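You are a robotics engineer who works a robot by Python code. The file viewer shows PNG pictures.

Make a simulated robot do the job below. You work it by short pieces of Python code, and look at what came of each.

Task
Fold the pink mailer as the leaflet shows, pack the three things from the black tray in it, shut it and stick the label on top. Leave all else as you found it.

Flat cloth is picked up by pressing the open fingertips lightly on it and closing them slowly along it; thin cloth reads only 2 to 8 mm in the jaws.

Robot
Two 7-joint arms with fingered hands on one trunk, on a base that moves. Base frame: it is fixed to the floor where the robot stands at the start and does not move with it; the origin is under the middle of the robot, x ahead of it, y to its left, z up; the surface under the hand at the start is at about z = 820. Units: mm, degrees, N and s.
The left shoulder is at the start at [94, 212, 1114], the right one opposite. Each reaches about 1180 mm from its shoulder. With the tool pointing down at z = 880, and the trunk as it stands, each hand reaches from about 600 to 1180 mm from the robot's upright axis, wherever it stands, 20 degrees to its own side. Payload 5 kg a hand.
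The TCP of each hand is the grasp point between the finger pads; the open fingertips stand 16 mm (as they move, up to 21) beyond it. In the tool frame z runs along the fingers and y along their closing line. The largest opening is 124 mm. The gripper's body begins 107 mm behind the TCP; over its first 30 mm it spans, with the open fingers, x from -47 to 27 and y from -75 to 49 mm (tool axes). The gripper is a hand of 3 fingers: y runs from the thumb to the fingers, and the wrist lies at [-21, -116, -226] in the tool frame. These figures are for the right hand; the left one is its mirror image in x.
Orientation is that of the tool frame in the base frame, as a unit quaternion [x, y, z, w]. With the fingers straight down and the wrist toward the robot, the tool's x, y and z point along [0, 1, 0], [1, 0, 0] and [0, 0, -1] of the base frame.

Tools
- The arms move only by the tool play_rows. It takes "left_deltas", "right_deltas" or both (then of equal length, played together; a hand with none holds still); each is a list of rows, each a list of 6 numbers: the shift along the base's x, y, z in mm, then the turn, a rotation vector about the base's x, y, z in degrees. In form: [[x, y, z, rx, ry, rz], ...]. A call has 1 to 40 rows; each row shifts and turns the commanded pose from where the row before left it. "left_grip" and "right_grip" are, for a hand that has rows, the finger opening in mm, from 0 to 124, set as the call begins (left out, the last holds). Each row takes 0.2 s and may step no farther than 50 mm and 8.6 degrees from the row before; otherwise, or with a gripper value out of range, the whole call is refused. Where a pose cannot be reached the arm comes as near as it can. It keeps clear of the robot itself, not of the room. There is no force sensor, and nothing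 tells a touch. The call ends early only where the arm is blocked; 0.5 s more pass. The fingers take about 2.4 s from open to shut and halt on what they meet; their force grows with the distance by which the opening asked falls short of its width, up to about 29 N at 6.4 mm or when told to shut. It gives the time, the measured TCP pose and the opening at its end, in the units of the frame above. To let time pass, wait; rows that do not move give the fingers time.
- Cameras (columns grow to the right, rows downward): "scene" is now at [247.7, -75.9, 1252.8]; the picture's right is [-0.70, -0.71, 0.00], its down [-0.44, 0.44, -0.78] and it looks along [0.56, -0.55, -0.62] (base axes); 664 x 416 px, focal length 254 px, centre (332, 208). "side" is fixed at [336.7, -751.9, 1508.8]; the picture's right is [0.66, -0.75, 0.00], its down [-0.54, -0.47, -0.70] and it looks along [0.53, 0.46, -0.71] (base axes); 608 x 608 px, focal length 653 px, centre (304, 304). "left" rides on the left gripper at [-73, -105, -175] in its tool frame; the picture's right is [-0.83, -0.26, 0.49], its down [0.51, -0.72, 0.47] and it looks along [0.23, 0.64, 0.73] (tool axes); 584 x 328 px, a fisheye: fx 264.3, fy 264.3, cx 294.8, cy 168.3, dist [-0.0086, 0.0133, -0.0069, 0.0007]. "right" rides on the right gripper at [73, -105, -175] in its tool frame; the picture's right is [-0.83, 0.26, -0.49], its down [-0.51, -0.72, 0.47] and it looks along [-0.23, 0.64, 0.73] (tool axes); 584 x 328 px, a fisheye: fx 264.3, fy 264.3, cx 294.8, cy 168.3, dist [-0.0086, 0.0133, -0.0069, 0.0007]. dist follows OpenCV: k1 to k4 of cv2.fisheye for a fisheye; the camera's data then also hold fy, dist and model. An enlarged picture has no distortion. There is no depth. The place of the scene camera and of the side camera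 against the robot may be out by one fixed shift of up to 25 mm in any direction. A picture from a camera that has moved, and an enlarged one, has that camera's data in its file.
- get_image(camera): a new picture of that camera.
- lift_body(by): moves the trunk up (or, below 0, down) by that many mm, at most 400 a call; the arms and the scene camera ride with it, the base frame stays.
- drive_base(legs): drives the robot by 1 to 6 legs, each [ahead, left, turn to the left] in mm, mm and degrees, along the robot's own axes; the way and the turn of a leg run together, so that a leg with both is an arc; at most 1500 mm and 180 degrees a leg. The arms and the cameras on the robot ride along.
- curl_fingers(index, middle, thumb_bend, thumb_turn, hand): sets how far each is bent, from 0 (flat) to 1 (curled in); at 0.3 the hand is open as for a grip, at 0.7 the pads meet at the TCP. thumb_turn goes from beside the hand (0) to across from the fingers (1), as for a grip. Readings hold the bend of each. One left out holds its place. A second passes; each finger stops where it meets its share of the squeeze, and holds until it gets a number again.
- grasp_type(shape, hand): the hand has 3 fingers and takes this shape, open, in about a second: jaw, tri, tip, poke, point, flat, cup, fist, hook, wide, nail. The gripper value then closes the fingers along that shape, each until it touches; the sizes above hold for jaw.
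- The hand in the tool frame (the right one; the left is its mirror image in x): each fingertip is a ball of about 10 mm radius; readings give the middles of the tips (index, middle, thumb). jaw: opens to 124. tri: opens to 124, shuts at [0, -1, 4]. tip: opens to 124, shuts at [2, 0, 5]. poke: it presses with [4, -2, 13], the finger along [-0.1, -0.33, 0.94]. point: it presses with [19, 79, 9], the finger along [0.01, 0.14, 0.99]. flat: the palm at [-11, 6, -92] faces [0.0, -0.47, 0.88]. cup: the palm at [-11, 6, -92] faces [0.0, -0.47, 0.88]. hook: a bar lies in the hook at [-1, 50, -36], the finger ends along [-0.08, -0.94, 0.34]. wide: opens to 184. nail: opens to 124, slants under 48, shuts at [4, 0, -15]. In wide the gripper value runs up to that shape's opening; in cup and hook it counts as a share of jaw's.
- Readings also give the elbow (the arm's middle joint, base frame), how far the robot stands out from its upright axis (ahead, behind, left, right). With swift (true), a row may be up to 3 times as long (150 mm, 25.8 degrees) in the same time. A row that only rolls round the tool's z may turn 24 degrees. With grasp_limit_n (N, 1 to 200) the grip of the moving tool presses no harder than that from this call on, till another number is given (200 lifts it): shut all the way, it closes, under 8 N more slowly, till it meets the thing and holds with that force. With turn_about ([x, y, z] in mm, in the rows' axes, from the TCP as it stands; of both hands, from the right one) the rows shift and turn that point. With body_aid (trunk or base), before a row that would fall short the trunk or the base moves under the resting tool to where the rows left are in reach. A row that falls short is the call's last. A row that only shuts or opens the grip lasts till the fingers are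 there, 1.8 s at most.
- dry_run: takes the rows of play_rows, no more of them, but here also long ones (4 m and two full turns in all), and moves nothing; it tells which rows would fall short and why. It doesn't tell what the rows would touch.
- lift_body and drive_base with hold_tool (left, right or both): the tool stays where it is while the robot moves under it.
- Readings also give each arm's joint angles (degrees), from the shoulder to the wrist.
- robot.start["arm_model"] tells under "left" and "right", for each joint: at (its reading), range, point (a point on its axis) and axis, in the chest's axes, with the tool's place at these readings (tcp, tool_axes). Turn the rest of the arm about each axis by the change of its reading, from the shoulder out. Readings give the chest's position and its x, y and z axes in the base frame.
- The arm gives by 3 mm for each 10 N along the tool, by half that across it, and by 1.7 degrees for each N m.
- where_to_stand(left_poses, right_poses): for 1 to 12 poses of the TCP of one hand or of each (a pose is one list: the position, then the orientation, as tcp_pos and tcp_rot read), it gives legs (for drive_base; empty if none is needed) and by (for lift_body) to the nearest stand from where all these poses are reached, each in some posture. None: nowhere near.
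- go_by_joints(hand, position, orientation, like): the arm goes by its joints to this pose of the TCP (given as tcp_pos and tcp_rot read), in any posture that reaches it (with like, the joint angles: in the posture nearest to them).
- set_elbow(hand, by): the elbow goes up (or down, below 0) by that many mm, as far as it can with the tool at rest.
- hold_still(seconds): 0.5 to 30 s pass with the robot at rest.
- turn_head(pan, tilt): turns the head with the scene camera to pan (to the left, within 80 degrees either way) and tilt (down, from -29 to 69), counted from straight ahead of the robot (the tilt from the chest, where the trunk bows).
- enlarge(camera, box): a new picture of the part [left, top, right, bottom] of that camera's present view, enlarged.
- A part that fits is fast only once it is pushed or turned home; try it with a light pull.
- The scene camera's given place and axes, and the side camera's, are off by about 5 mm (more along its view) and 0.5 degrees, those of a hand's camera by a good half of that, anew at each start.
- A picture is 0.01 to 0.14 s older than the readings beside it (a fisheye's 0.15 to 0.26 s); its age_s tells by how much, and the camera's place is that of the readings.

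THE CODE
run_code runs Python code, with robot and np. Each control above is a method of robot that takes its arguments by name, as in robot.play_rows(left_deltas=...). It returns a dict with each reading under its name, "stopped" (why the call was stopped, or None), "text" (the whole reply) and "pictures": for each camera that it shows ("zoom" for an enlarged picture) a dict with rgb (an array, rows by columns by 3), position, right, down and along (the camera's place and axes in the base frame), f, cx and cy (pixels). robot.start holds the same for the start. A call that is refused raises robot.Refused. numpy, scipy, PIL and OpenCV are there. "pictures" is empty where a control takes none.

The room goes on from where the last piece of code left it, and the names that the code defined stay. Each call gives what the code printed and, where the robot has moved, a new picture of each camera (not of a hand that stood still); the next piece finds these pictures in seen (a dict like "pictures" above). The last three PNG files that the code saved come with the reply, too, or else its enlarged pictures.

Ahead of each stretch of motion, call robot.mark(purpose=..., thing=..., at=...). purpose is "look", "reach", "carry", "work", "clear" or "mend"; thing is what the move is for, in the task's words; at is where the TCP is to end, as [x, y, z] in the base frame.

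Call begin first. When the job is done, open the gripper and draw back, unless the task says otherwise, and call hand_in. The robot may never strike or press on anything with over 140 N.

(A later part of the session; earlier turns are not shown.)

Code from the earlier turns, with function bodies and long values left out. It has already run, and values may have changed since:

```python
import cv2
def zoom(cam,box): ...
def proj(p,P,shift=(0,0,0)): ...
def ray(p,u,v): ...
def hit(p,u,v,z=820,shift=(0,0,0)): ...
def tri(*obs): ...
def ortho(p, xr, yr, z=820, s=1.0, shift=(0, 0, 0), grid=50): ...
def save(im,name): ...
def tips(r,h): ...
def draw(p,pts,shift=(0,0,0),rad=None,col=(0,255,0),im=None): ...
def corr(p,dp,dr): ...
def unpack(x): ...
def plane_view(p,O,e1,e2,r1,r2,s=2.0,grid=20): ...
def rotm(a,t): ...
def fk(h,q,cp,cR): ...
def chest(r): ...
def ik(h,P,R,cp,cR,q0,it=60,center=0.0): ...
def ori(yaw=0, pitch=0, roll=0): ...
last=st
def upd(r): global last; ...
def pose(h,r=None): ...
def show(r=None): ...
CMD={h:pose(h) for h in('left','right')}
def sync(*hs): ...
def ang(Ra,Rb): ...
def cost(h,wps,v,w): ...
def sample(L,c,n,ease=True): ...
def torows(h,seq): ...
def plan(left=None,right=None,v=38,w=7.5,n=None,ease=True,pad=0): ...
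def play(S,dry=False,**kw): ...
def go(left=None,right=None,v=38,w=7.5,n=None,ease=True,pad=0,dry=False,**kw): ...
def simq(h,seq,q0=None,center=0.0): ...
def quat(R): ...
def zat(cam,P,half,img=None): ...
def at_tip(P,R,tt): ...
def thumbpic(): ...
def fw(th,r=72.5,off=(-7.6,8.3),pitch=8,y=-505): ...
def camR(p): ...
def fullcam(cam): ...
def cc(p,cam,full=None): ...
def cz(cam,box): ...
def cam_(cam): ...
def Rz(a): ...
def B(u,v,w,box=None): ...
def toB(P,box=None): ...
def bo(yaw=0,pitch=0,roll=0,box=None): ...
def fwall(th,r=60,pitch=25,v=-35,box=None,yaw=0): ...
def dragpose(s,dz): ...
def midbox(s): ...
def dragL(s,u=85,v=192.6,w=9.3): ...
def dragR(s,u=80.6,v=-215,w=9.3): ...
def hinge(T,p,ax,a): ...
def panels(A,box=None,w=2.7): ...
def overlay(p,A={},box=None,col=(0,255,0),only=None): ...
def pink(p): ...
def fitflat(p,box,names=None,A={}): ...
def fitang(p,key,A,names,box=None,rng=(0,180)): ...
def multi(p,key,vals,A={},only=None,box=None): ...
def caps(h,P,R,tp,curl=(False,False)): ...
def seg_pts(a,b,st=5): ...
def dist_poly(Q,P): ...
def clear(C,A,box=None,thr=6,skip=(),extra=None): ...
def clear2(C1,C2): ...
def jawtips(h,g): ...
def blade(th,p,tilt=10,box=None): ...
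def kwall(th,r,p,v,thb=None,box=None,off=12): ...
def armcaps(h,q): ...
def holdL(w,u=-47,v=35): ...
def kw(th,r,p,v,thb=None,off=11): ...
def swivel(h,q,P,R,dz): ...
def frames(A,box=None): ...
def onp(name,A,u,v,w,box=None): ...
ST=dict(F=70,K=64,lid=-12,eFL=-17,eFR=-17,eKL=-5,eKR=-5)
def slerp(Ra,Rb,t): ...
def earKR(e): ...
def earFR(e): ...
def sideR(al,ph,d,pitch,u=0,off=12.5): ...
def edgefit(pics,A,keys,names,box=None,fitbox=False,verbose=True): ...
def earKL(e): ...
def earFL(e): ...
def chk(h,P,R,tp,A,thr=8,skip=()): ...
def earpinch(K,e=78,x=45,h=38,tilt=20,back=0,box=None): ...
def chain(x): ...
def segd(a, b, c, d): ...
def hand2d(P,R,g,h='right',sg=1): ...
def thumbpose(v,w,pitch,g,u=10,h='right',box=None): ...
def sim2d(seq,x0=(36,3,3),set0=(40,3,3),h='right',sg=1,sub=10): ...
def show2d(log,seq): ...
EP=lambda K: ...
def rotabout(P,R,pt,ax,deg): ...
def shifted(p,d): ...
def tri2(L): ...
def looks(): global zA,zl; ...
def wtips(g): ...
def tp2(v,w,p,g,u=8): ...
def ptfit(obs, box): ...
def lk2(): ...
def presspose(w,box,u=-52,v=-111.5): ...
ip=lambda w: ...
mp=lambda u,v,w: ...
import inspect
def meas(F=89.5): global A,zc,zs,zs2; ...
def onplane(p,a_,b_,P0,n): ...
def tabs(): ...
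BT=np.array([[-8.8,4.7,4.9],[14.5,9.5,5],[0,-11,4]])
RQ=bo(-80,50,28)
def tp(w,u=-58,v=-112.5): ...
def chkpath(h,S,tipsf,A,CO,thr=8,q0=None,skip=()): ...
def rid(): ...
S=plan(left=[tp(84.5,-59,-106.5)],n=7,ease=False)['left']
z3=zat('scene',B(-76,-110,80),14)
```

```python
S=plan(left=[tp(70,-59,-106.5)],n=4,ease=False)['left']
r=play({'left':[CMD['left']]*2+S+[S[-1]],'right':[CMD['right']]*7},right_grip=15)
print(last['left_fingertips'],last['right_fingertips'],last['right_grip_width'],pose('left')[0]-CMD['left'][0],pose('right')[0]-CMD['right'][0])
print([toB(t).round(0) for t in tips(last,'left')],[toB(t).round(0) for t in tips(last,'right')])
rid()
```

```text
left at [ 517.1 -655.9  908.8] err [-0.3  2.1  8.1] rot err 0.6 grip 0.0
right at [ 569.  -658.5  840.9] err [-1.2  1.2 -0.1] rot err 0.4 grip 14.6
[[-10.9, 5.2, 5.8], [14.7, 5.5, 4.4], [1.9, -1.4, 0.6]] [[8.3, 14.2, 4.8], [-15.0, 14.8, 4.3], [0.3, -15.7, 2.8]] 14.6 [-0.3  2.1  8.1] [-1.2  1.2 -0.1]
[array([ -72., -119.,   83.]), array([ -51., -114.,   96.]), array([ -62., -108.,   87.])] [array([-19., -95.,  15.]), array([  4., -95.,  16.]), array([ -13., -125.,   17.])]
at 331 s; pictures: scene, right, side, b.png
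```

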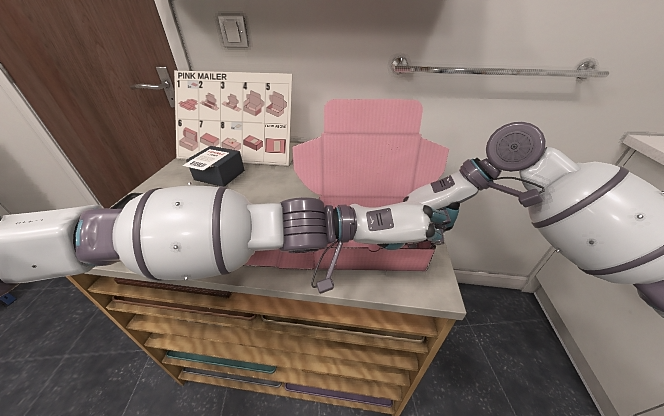

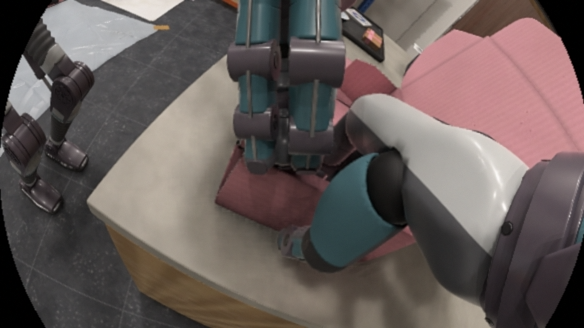

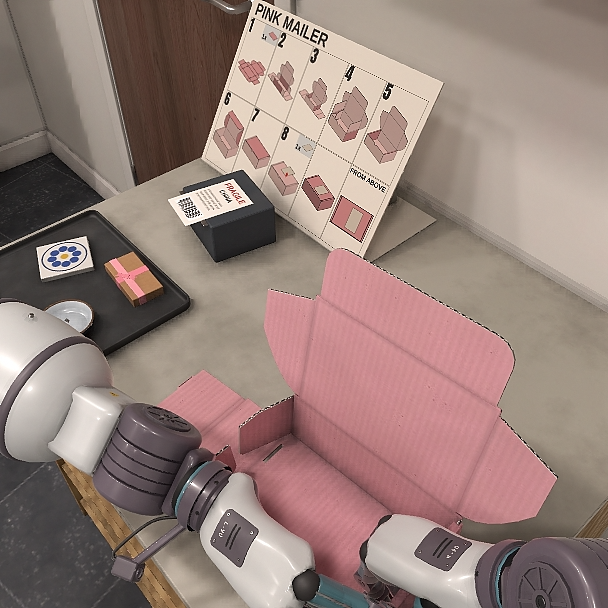

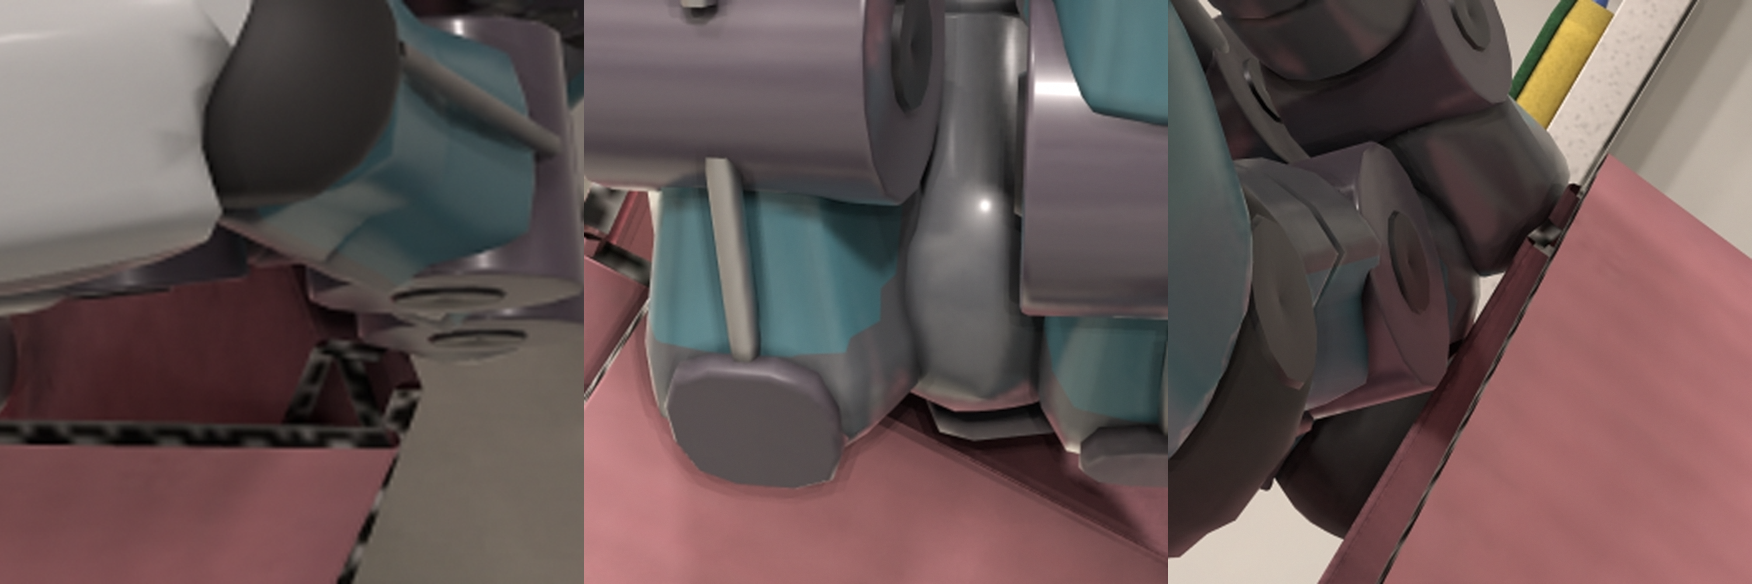

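```python
robot.mark(purpose='clear',thing='pink mailer right inner panel',at=B(-75,20,165).round().tolist())
W=[tp(100,-59,-106.5),(B(-75,-70,138),RQ),(B(-75,20,160),bo(-83,49,20))]
S=plan(left=W,v=26)['left']
CR=caps('right',*pose('right'),last['right_fingertips'])+armcaps('right',last['right_joint angles'])
chkpath('left',S,lambda i:[BT],{**ST,'F':85,'K':85,'sR':87,'iR':93},CR,thr=4)
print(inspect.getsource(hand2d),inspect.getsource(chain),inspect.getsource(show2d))
```

```text
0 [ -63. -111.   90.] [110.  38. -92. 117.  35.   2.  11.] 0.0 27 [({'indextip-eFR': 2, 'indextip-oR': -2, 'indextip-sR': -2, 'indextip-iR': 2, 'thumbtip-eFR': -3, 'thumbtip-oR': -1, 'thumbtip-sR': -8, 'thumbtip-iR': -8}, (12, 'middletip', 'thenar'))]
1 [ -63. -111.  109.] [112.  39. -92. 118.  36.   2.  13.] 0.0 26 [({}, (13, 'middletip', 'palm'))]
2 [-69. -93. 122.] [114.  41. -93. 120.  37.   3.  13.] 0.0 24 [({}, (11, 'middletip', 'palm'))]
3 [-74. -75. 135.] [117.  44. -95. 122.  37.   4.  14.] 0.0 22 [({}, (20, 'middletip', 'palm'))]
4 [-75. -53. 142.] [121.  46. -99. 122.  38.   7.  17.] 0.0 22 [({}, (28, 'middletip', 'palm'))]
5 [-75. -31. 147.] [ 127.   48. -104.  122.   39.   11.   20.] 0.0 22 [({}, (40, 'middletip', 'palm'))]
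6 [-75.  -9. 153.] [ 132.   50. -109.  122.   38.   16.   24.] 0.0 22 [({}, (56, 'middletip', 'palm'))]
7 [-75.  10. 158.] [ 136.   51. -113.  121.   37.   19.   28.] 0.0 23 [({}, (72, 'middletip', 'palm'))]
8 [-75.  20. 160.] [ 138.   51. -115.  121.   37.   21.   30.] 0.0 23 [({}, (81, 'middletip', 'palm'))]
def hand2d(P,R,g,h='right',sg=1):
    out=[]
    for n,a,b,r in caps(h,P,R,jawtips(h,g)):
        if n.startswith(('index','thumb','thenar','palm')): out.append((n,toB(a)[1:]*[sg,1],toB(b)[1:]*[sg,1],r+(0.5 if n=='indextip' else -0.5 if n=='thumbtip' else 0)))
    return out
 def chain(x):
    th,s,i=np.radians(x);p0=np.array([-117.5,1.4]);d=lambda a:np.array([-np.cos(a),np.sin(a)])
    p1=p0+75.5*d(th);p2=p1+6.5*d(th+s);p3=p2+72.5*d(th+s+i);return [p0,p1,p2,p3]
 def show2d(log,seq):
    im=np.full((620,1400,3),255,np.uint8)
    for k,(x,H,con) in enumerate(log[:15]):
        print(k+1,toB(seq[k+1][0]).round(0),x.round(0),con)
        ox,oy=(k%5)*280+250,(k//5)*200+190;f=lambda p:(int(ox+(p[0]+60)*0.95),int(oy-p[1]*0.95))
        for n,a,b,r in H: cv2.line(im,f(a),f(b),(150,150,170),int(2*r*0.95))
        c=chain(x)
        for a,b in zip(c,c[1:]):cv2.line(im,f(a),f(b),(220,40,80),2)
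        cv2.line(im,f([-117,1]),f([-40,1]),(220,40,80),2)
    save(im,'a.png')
at 331 s; pictures: none, as the robot has not moved
```

```python
BOX=dict(c=np.array([582,-544.,821]),a=-1.0)
W=[tp(100,-59+4,-106.5-6),(B(-75,-70,138),RQ),(B(-75,40,160),bo(-83,49,20)),(B(-30,230,150),bo(-88,48,6)),thumbpose(-320,45,48,40,u=0,h='left')]
print([toB(p).round() for p,R in W])
Wr=[thumbpose(-v,w,p,g,u=0,h='left') for v,w,p,g in[(215,32,48,40),(160,45,48,40),(131,59,48,40),(131,50,30,40),(131,35,12,35),(131,20,0,20)]]
print([toB(p).round() for p,R in Wr])
S=plan(left=W+Wr,v=30)['left']
qs=simq('left',S)
for (P,R),(q,e,m,el) in list(zip(S,qs))[::2]: print(toB(P).round(),q.round(),round(e,1),round(m),el.round())
r=play({'left':S},dry=True)
```

```text
[array([ -60., -117.,  110.]), array([-75., -70., 138.]), array([-75.,  40., 160.]), array([-30., 230., 150.]), array([  0., 302.,  71.])]
[array([ -0., 197.,  58.]), array([ -0., 142.,  71.]), array([  0., 113.,  85.]), array([ -0., 106.,  69.]), array([  0., 104.,  45.]), array([ -0., 110.,  24.])]
[ -61. -116.   93.] [110.  38. -92. 117.  35.   2.  12.] 0.0 27 [ 368.   12. 1017.]
[-70. -87. 128.] [116.  42. -94. 121.  37.   3.  14.] 0.0 23 [ 355.   40. 1054.]
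[-75. -33. 145.] [ 125.   49. -102.  123.   39.   10.   19.] 0.0 21 [ 325.   79. 1108.]
[-75.  25. 157.] [ 136.   54. -113.  123.   37.   18.   27.] 0.0 21 [ 290.  109. 1161.]
[-65.  81. 158.] [ 144.   56. -124.  120.   32.   28.   37.] 0.0 23 [ 262.  126. 1195.]
[-52. 138. 155.] [ 150.   58. -131.  115.   27.   38.   45.] 0.0 16 [ 241.  136. 1210.]
[-38. 195. 152.] [ 153.   60. -136.  109.   24.   47.   53.] 0.0 11 [ 228.  143. 1217.]
[-24. 244. 134.] [ 152.   60. -139.  102.   22.   56.   57.] 0.0 8 [ 228.  144. 1213.]
[ -8. 282.  93.] [ 147.   58. -140.   95.   22.   63.   57.] 0.0 7 [ 246.  136. 1197.]
[ -0. 275.  67.] [ 144.   55. -139.   92.   23.   64.   56.] 0.0 8 [ 266.  124. 1187.]
[ -0. 217.  60.] [ 142.   52. -137.   95.   26.   59.   53.] 0.0 10 [ 289.  106. 1184.]
[ -0. 160.  67.] [ 141.   49. -134.   98.   28.   53.   52.] 0.0 13 [ 310.   87. 1187.]
[  0. 112.  83.] [ 143.   46. -133.  100.   30.   47.   53.] 0.0 14 [ 326.   67. 1203.]
[  0. 107.  70.] [ 152.   40. -141.  102.   24.   40.   61.] 0.0 6 [ 337.   30. 1266.]
[  0. 105.  51.] [ 158.   31. -147.  103.   18.   34.   71.] 0.6 0 [ 349.  -26. 1324.]
[  0. 108.  30.] [ 160.   26. -147.  103.   -1.   30.   91.] 4.5 0 [ 359.  -66. 1345.]
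every row is in reach
left fingertips at the last pose, as now bent (base frame): [[574.0, -440.0, 840.0], [600.0, -439.0, 841.0], [587.0, -434.0, 845.0]]
at 331 s; pictures: scene, side
```

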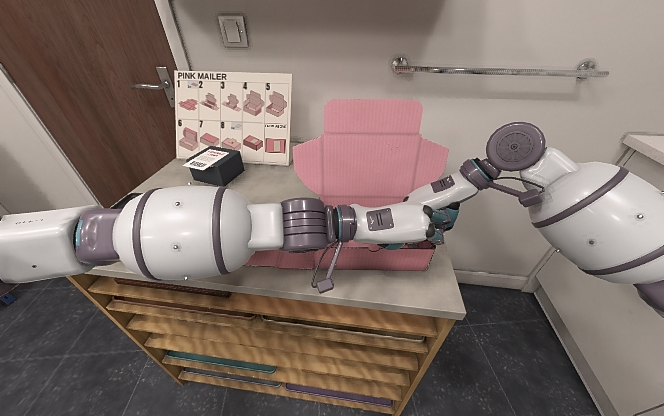

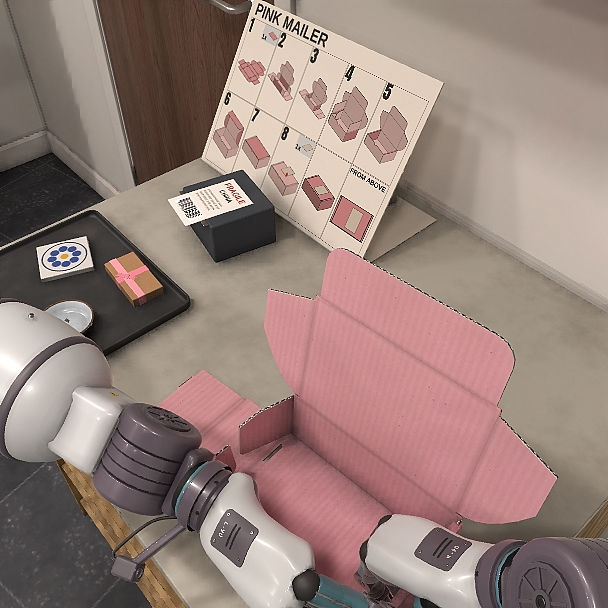

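```python
for q0 in ([80,48,-36,107,92,-85,-39],[100,58,-80,120,61,-23,94]):
    for pz in (Wr[0],Wr[2],Wr[-1]):
        q,e,m,el=simq('left',[pz]*3,q0=q0)[-1];print(q.round(),round(e,1),round(m),el.round())
W=[tp(100,-55,-112.5),(B(-71,-76,138),RQ),(B(-70,40,160),bo(-83,49,20)),(B(-40,200,160),bo(-87,48,8))]
robot.mark(purpose='reach',thing='pink mailer left side panel',at=W[-1][0].round().tolist())
r=go(left=W[:2],v=20)
r=go(left=W[2:],v=34,left_grip=40)
show()
z3=zat('scene',B(-76,-112,78),12);z2=zat('right',B(-70,-112,76),22);z4=zat('left',B(0,-110,30),40);z5=zat('scene',B(40,-108,6),14)
save(np.hstack([z3['rgb'],cv2.resize(z2['rgb'],(416,416))]),'b.png');save(np.hstack([z5['rgb'],cv2.resize(z4['rgb'],(416,416))]),'a.png')
```

```text
[ 66.  38. -20.  96. 124. -73. -65.] 0.0 40 [211.  26. 802.]
[ 69.  32. -23. 100. 117. -68. -58.] 0.0 44 [242. -16. 792.]
[ 88.  32. -45. 103.  85. -87. -34.] 0.0 28 [333. -23. 887.]
[ 140.   52. -133.   96.   24.   56.   54.] 0.0 14 [ 293.  104. 1173.]
[ 140.   47. -130.  100.   29.   48.   54.] 0.0 17 [ 323.   74. 1187.]
[115.  43. -82. 103. 104. -61. -37.] 0.0 41 [ 352.   43. 1056.]
left at [ 511.6 -618.4  959.4] err [1.9 0.3 0.4] rot err 0.3 grip 0.0
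left at [ 547.3 -342.4  981.6] err [1.8 0.9 0.6] rot err 0.3 grip 36.4
left [ 547.3 -342.4  981.6] grip 36.4 wide [0.57, 0.57, 0.58, 1.0] q [ 142.   64. -121.  109.   12.   46.   64.] elb [ 213.  164. 1172.] 
   tips [[536.3, -365.2, 998.7], [561.2, -365.6, 1003.2], [550.0, -324.2, 957.4]]
right [ 569.2 -658.7  841.6] grip 15.1 jaw [0.68, 0.67, 0.65, 1.0] q [ 80.  48. -36. 107.  92. -84. -39.] elb [  245. -1022.   899.] 
   tips [[562.5, -643.6, 837.2], [585.7, -645.5, 837.5], [567.1, -674.4, 839.6]]
t 336.0 base [-106.5, -467.9, 0.0] chest [-34.4, -470.7, 1129.1]
at 336 s; pictures: scene, left, side, b.png, a.png
```

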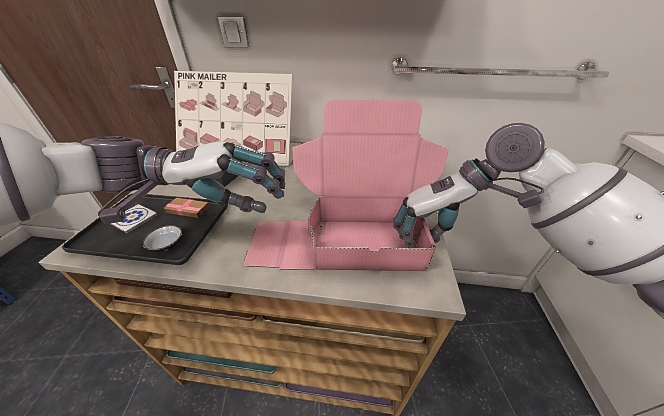

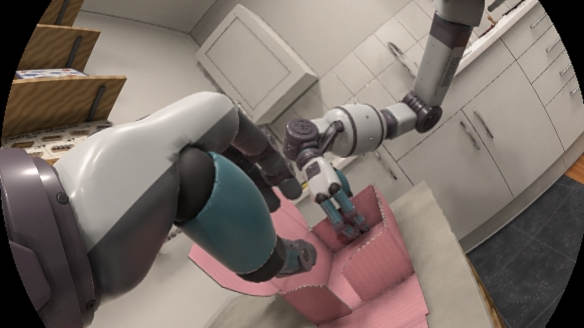

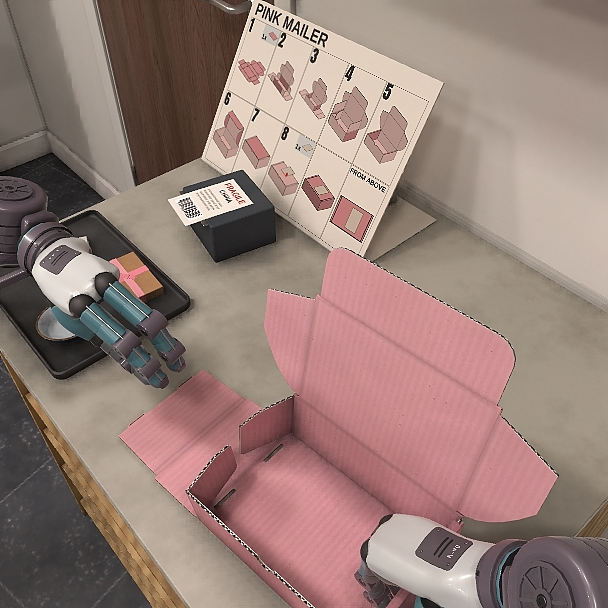

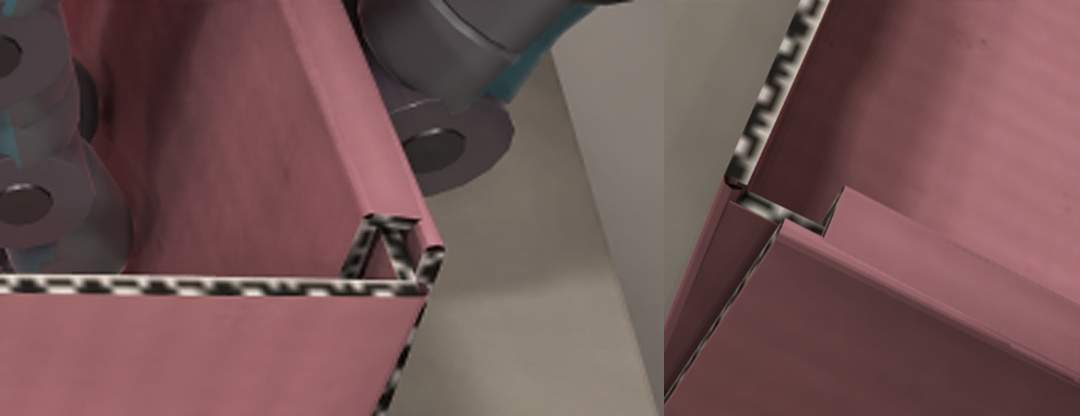

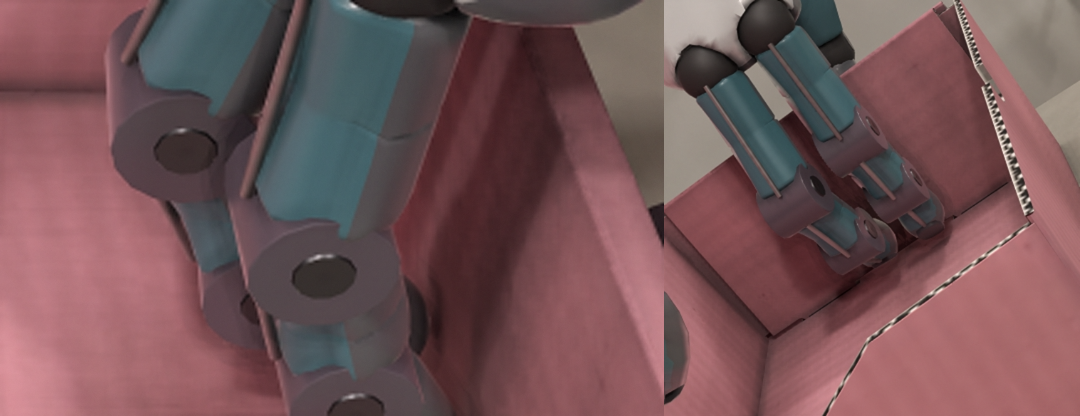

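```python
zs=cz('side',[110,300,418,608]);zc=cz('scene',[230,80,530,290]);zs2=cz('side',[250,230,608,588])
ST.update(F=84.5,K=84.5,lid=-6,oR=89.5,sR=88,iR=92.5)
b1=fitflat(zs,BOX,['oL','sL','iL'],ST);b2=fitflat(zc,BOX,['oL','sL','iL'],ST)
z4=zat('left',B(0,-110,5),24);save(z4['rgb'],'c.png')
save(cv2.resize(zs['rgb'],None,fx=2,fy=2,interpolation=cv2.INTER_CUBIC),'a.png');save(cv2.resize(zc['rgb'],None,fx=2,fy=2,interpolation=cv2.INTER_CUBIC),'b.png')
```

```text
fit [ 582.7 -542.3] -0.82 0.7
fit [ 579.9 -545.2] -1.31 0.5
at 336 s; pictures: c.png, a.png, b.png
```

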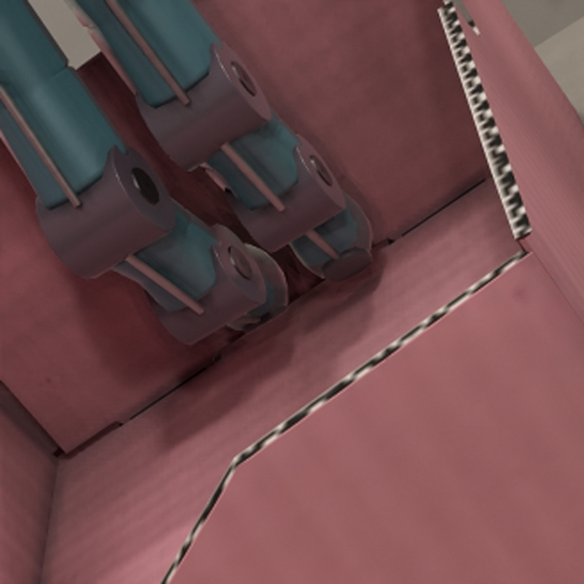

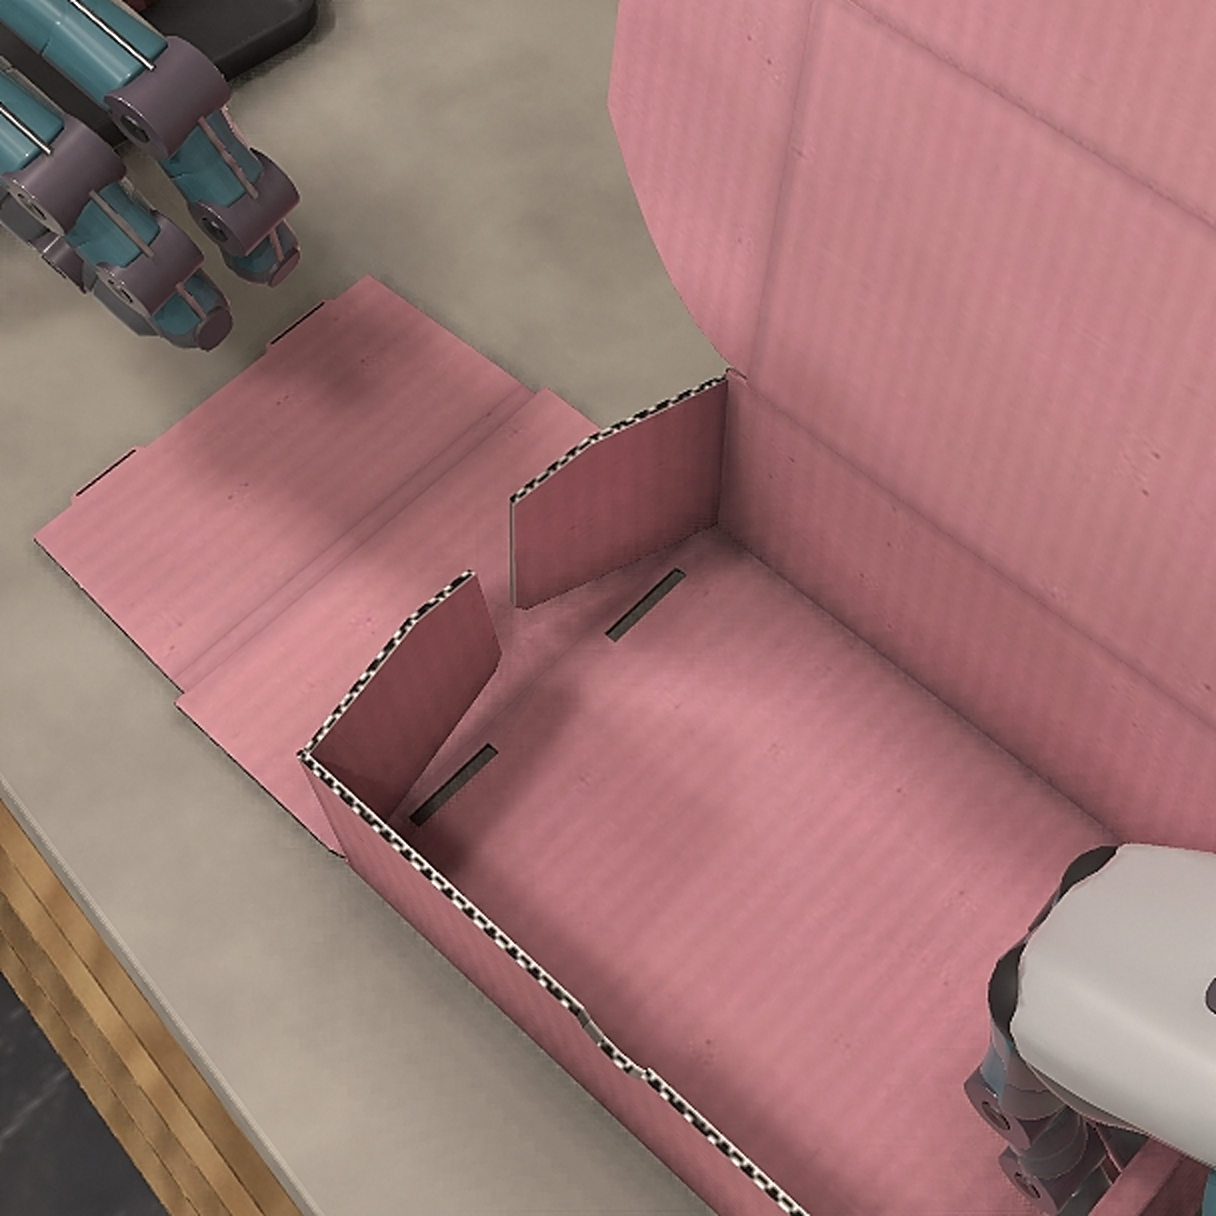

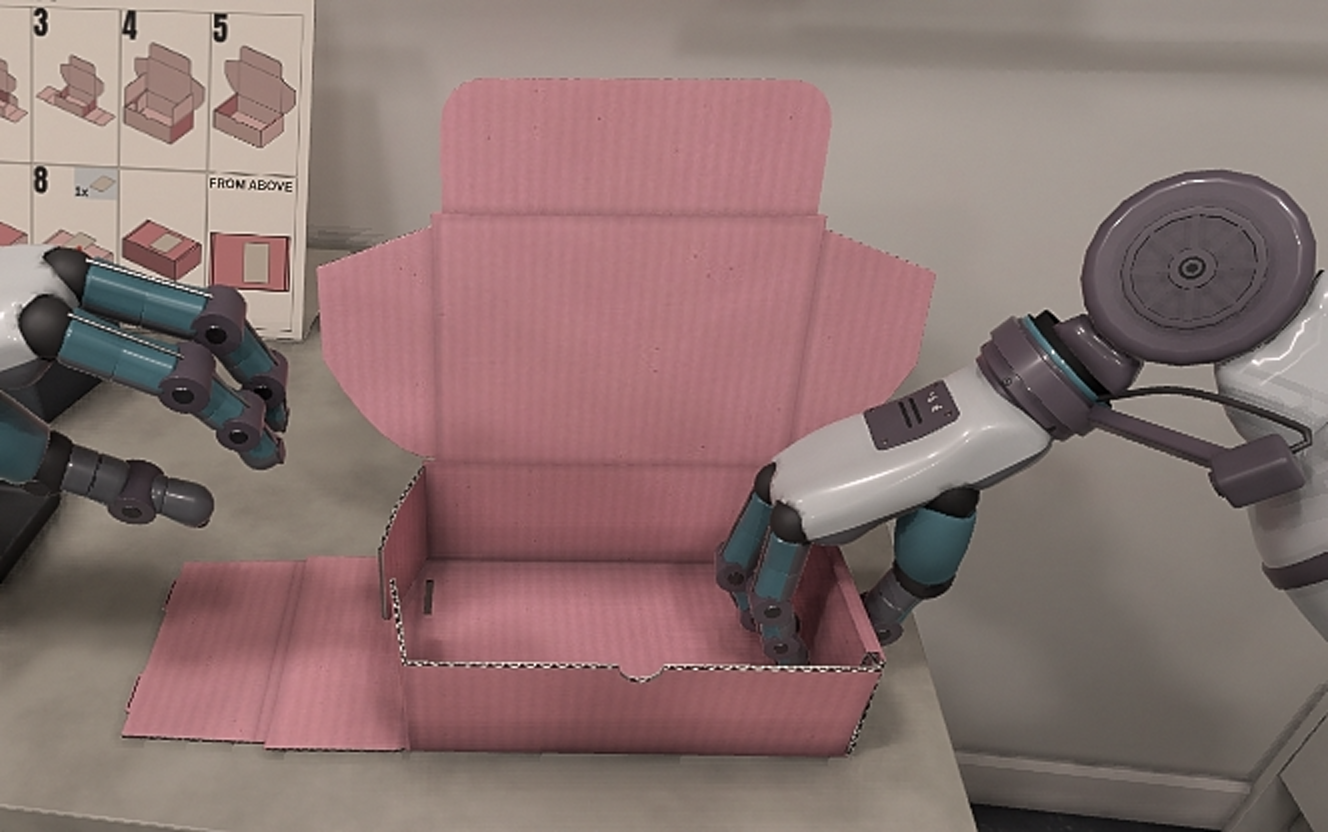

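```python
BOX=dict(c=np.array([581.5,-543.,821]),a=-1.0)
ub=Rz(BOX['a'])@[1,0,0];EDGE=B(0,-119.5,0)
Pr,Rr=CMD['right'];print(toB(Pr),toB(pose('right')[0]))
def tilt(P,R,deg,lift=0): 
    p,r_=rotabout(P,R,EDGE,ub,deg);return p+[0,0,lift],r_
Pr0=B(*toB(Pr)[:1],-114.5,21)
Tr=[tilt(Pr0,Rr,d,d/22*3) for d in(0,6,12,17,22)]
print([toB(p).round() for p,R in Tr]);print([(q.round(),round(e,1),round(m),el.round()) for q,e,m,el in simq('right',Tr)])
print([toB(Tr[-1][0]+Tr[-1][1]@t).round() for t in jawtips('right',10)])
PL=thumbpose(-335,48,48,40,u=0,h='left');PU=thumbpose(-228,34,48,40,u=0,h='left')
Sl=plan(left=[(B(-15,290,135),bo(-89,48,3)),PL],v=30)['left'];print(len(Sl))
chkpath('left',Sl,lambda i:[jawtips('left',40)],ST,None,thr=20)
for v in(335,300,270,250,228):
    P,R=thumbpose(-v,34+(v-228)/107*14,48,40,u=0,h='left')
    for d in (17,22):
        P2,R2=rotabout(P,R,EDGE,ub,-d);print(v,d,clear(caps('left',P2,R2,jawtips('left',40)),ST,thr=12,skip=('table',)))
```

```text
[  -9.2 -116.9   20. ] [ -10.3 -115.9   20.6]
[array([  -9., -115.,   21.]), array([  -9., -117.,   22.]), array([  -9., -119.,   23.]), array([  -9., -121.,   24.]), array([  -9., -123.,   24.])]
[(array([ 80.,  47., -36., 107.,  91., -85., -39.]), np.float64(0.0), 30, array([  245., -1020.,   901.])), (array([ 77.,  48., -33., 106.,  95., -81., -42.]), np.float64(0.0), 34, array([  230., -1026.,   893.])), (array([ 74.,  49., -30., 105., 100., -79., -46.]), np.float64(0.0), 36, array([  215., -1030.,   883.])), (array([ 71.,  49., -27., 104., 104., -77., -49.]), np.float64(0.0), 38, array([  204., -1031.,   874.])), (array([ 69.,  48., -25., 103., 108., -75., -52.]), np.float64(0.0), 40, array([  193., -1030.,   864.]))]
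[array([ -16., -106.,   26.]), array([   8., -108.,   25.]), array([ -11., -136.,   14.])]
8
0 [-37. 210. 157.] [ 142.   65. -121.  108.   11.   48.   64.] 0.0 26 [({}, '')]
1 [-31. 230. 152.] [ 142.   65. -122.  105.   11.   51.   65.] 0.0 25 [({}, '')]
2 [-25. 253. 145.] [ 142.   65. -123.  102.   10.   55.   66.] 0.0 24 [({}, '')]
3 [-19. 277. 139.] [ 142.   65. -123.   99.   10.   59.   67.] 0.0 24 [({}, '')]
4 [-13. 294. 125.] [ 140.   65. -124.   96.   10.   62.   67.] 0.0 23 [({}, '')]
5 [ -7. 304. 103.] [ 138.   64. -124.   93.   11.   64.   66.] 0.0 23 [({}, '')]
6 [ -2. 313.  84.] [ 136.   63. -125.   90.   11.   66.   65.] 0.0 22 [({}, '')]
7 [  0. 317.  74.] [ 135.   62. -125.   89.   11.   67.   65.] 0.0 22 [({}, '')]
335 17 {}
335 22 {}
300 17 {'index2-iL': 1, 'index3-iL': 2, 'indextip-iL': 4, 'middle2-iL': 1, 'middle3-iL': 2, 'middletip-iL': 4}
300 22 {}
270 17 {'index1-iL': 2, 'index2-iL': -12, 'index3-iL': -8, 'indextip-iL': -6, 'middle1-iL': 1, 'middle2-iL': -13, 'middle3-iL': -7, 'middletip-iL': -5}
270 22 {'index1-iL': 8, 'index2-iL': 8, 'middle1-iL': 9, 'middle2-iL': 9}
250 17 {'index1-iL': 4, 'index2-iL': -12, 'index3-iL': -11, 'indextip-iL': -9, 'middle1-iL': 3, 'middle2-iL': -13, 'middle3-iL': -10, 'middletip-iL': -8}
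250 22 {'index1-iL': 0, 'index2-iL': 2, 'middle1-iL': 0, 'middle2-iL': 3}
228 17 {'index1-iL': 8, 'index2-oL': 4, 'index2-sL': -2, 'index2-iL': -11, 'index3-oL': 5, 'index3-sL': -2, 'index3-iL': -11, 'indextip-oL': 2, 'indextip-sL': -3, 'indextip-iL': -9, 'middle1-iL': 7, 'middle2-oL': 4, 'middle2-sL': -2, 'middle2-iL': -12, 'middle3-oL': 5, 'middle3-sL': -2, 'middle3-iL': -12, 'middletip-oL': 2, 'middletip-sL': -3, 'middletip-iL': -10}
228 22 {'palm-iL': -3, 'index1-iL': -9, 'index2-iL': -3, 'middle1-iL': -9, 'middle2-iL': -2}
at 336 s; pictures: none, as the robot has not moved
```

```python
sv=CMD['right'];S0=plan(right=[Tr[0]],n=5,ease=False)['right'];CMD['right']=Tr[0];S1=plan(right=Tr[1:],n=9)['right'];CMD['right']=sv
Sr=S0+S1;Sl2=Sl+[Sl[-1]]*(len(Sr)-len(Sl))
robot.mark(purpose='work',thing='pink mailer left side panel',at=PL[0].round().tolist())
r=play({'left':Sl2,'right':Sr},right_grip=0)
show();print([toB(t).round(0) for t in tips(last,'left')],[toB(t).round(0) for t in tips(last,'right')])
zc=cz('scene',[180,60,530,290]);save(cv2.resize(zc['rgb'],None,fx=2,fy=2,interpolation=cv2.INTER_CUBIC),'b.png')
```

```text
left at [ 586.2 -224.9  894. ] err [-0.8  0.9 -0.7] rot err 0.1 grip 36.4
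right at [ 568.4 -663.8  846.3] err [-1.7  1.8  1. ] rot err 0.6 grip 6.1
left [ 586.2 -224.9  894. ] grip 36.4 wide [0.57, 0.57, 0.58, 1.0] q [ 132.   63. -121.   89.    9.   67.   66.] elb [ 227.  154. 1136.] 
   tips [[576.6, -247.1, 912.6], [601.8, -248.8, 913.5], [586.4, -206.8, 869.5]]
right [ 568.4 -663.8  846.3] grip 6.1 jaw [0.68, 0.7, 0.68, 1.0] q [ 68.  48. -24. 103. 107. -76. -51.] elb [  192. -1028.   865.] 
   tips [[566.4, -650.2, 847.1], [585.1, -652.2, 847.8], [569.3, -674.5, 840.0]]
t 339.8 base [-106.4, -467.9, 0.0] chest [-34.2, -470.7, 1129.6]
[array([-10., 296.,  92.]), array([ 15., 294.,  93.]), array([ -1., 336.,  49.])] [array([ -13., -107.,   26.]), array([   5., -109.,   27.]), array([ -10., -132.,   19.])]
at 340 s; pictures: scene, right, left, side, b.png
```

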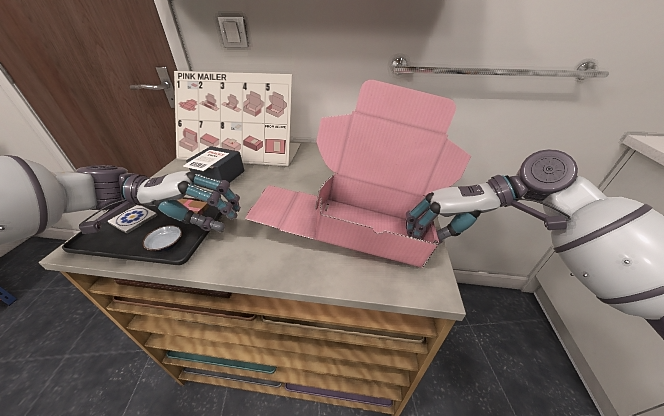

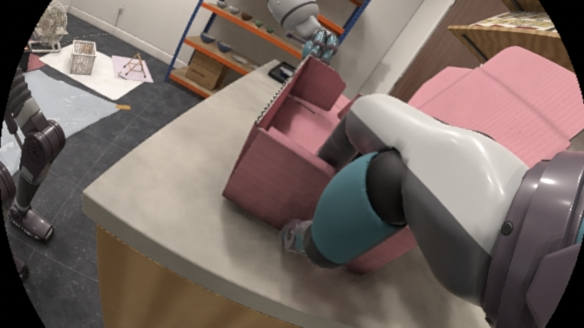

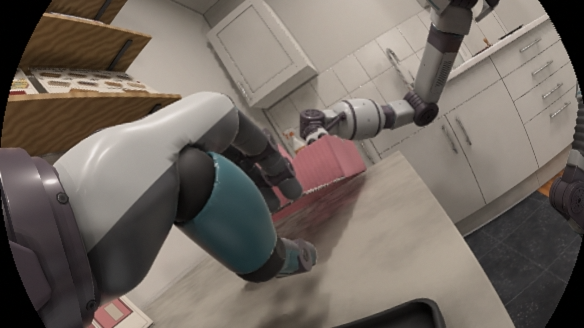

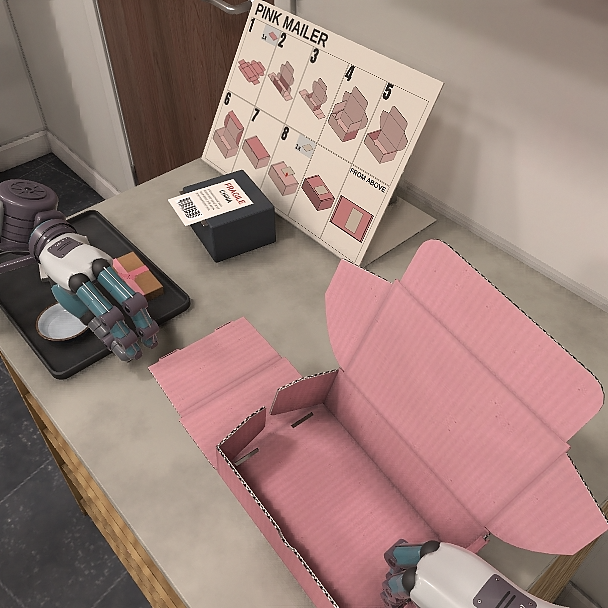

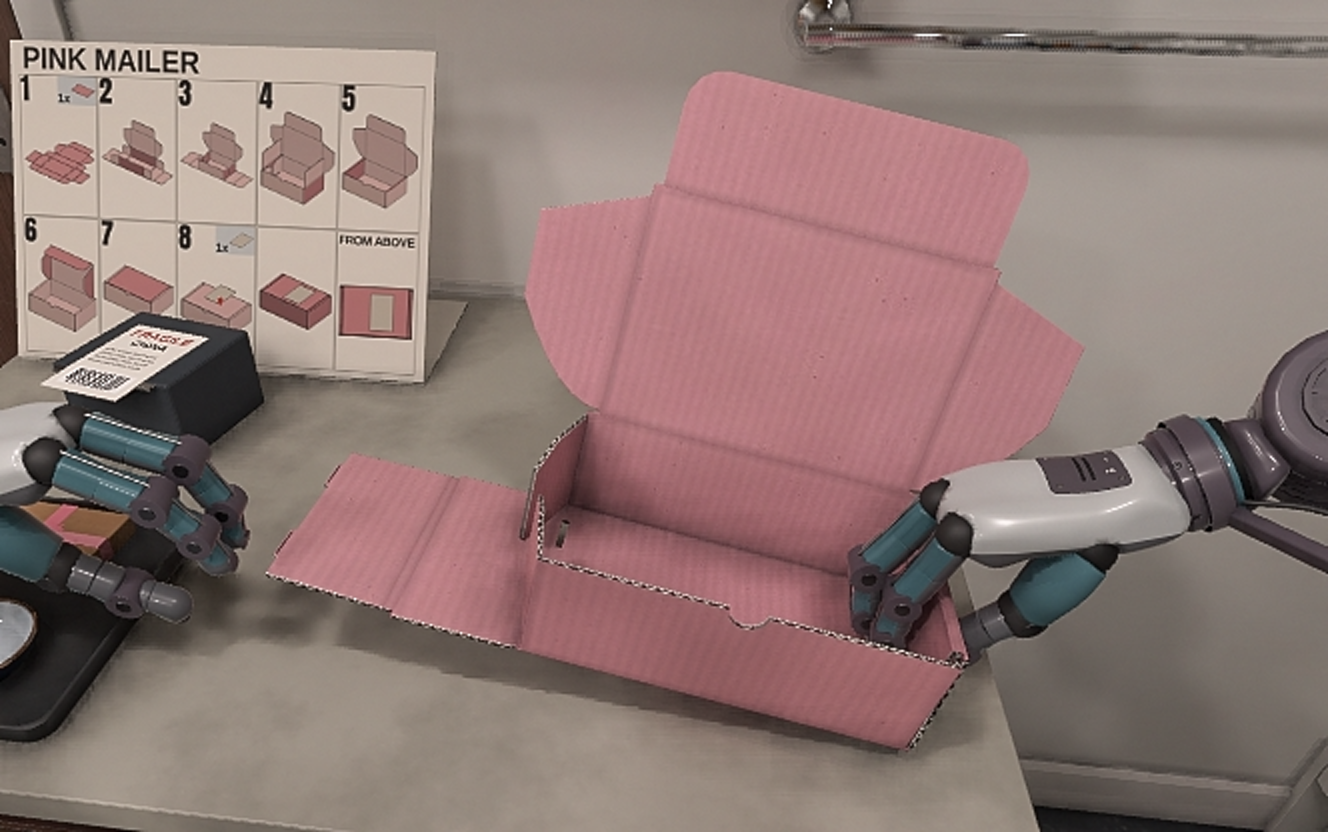

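```python
zs=cz('side',[100,270,358,528]);zc=cz('scene',[220,150,350,260])
save(zs['rgb'],'a.png');save(zc['rgb'],'b.png')
```

```text
at 340 s; pictures: a.png, b.png
```

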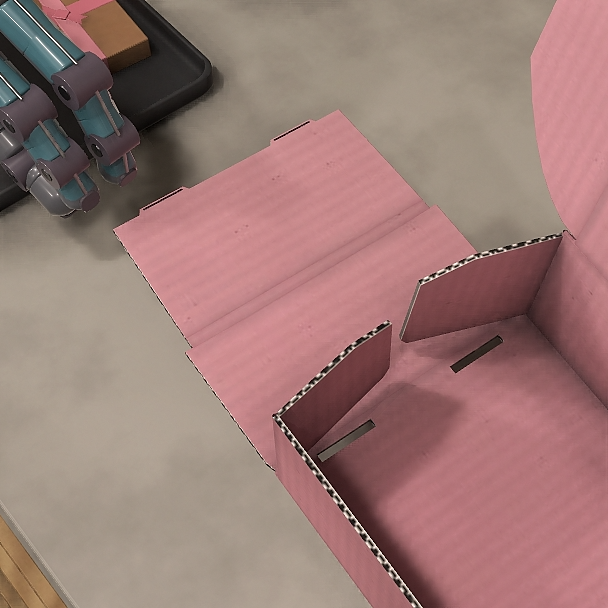

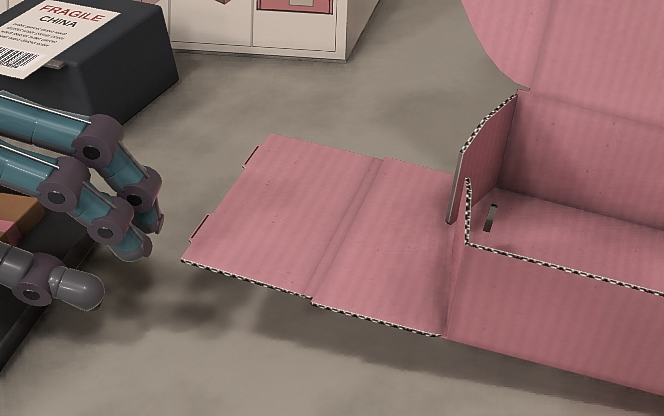

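```python
for n,a_,b_ in[('tipF',(113,230),(181,259)),('tipK',(338,110),(271,134)),('stripF',(185,353),(311,302)),('baseF',(274,469),(441,336))]:
    X,e=tri2([(zs,*a_),(zc,*b_)]);print(n,toB(X).round(1),e)
```

```text
tipF [-10.6 265.   85. ] [1.2, 1.2]
tipK [127.9 244.7  79. ] [1.4, 1.4]
stripF [-29.8 189.3  70.8] [1.1, 1.1]
baseF [-39.6 117.   55.9] [2.1, 2.1]
at 340 s; pictures: none, as the robot has not moved
```

```python
P,R=CMD['right'];pv=pose('right')[0].copy()
ub2=Rz(-10)@[1,0,0];E2=np.array([pv[0],pv[1]+0,821.])
P2,R2=rotabout(P,R,E2,ub2,10);P2,R2=rotabout(P2,R2,pv,[0,0,1],6);P2=P2+[0,0,1]
print(toB(P2),[(q.round(),round(e,1),round(m),el.round()) for q,e,m,el in simq('right',[(P2,R2)])],[toB(P2+R2@t).round() for t in last['right_fingertips']])
r=go(right=[(P2,R2)],w=2.6)
zs=cz('side',[100,240,358,498]);zc=cz('scene',[220,130,350,240])
save(zs['rgb'],'a.png');save(zc['rgb'],'b.png')
```

```text
[  -9.3 -126.7   24.7] [(array([ 66.,  45., -21.,  97., 117., -79., -63.]), np.float64(0.0), 36, array([  191., -1014.,   841.]))] [array([ -13., -114.,   28.]), array([   6., -114.,   29.]), array([  -7., -136.,   17.])]
right at [ 568.7 -666.9  846.7] err [-1.3  2.7  1. ] rot err 0.5 grip 6.7
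at 342 s; pictures: scene, right, side, a.png, b.png
```

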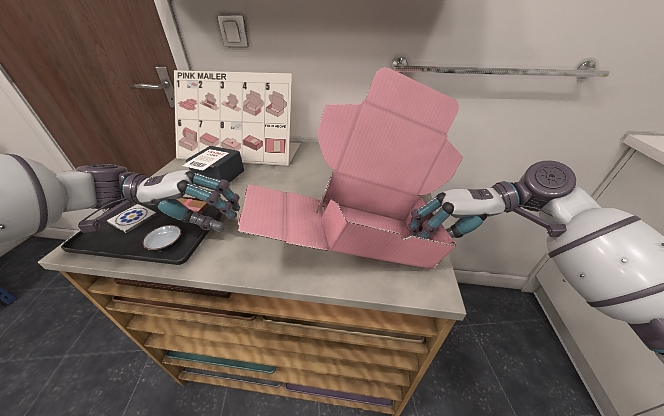

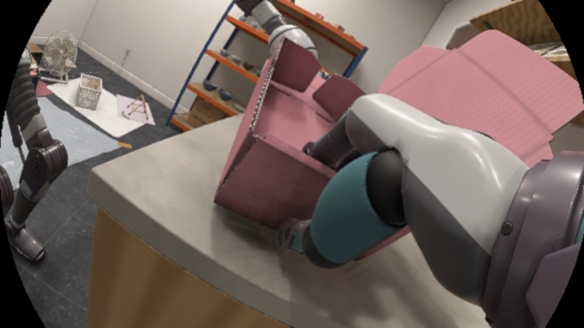

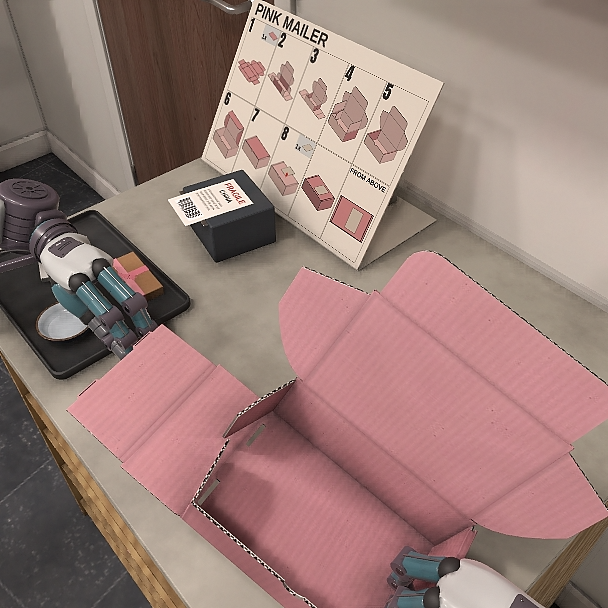

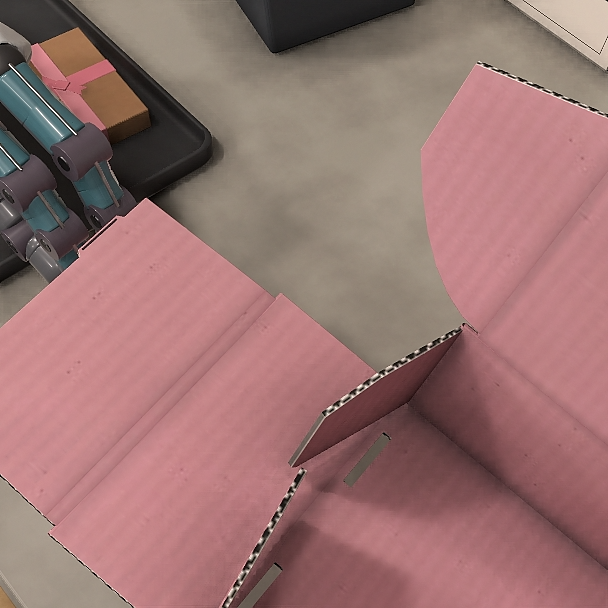

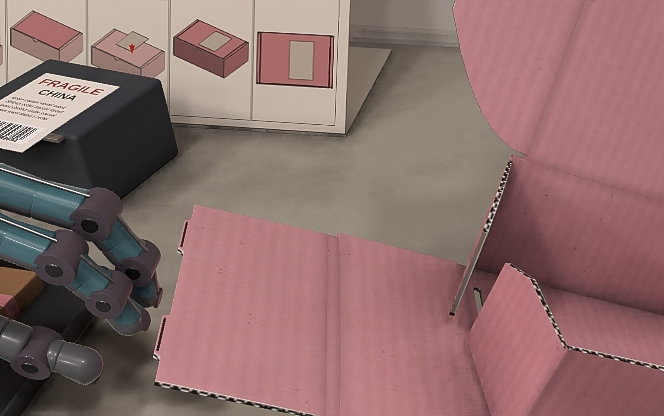

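```python
zs3=cz('side',[40,300,348,608]);zc3=cz('scene',[220,160,480,290])
for n,a_,b_ in[('tipK',(147,198),(194,205)),('stripK',(280,293),(341,234)),('earKtop',(465,324),(512,157))]:
    X,e=tri2([(zs,*a_),(zc,*b_)]);print(n,toB(X).round(1),e)
save(cv2.resize(zs3['rgb'],None,fx=1.5,fy=1.5,interpolation=cv2.INTER_CUBIC),'a.png');save(cv2.resize(zc3['rgb'],None,fx=2,fy=2,interpolation=cv2.INTER_CUBIC),'b.png');print(last['right_fingertips'])
```

```text
tipK [ 12.  248.2 155.9] [0.7, 0.7]
stripK [ 27.8 175.4 127.8] [2.0, 2.0]
earKtop [ 51.7  78.3 164.3] [1.6, 1.6]
[[6.4, 11.5, 5.3], [-15.3, 14.2, 3.6], [-0.5, -12.4, 2.5]]
at 342 s; pictures: a.png, b.png
```

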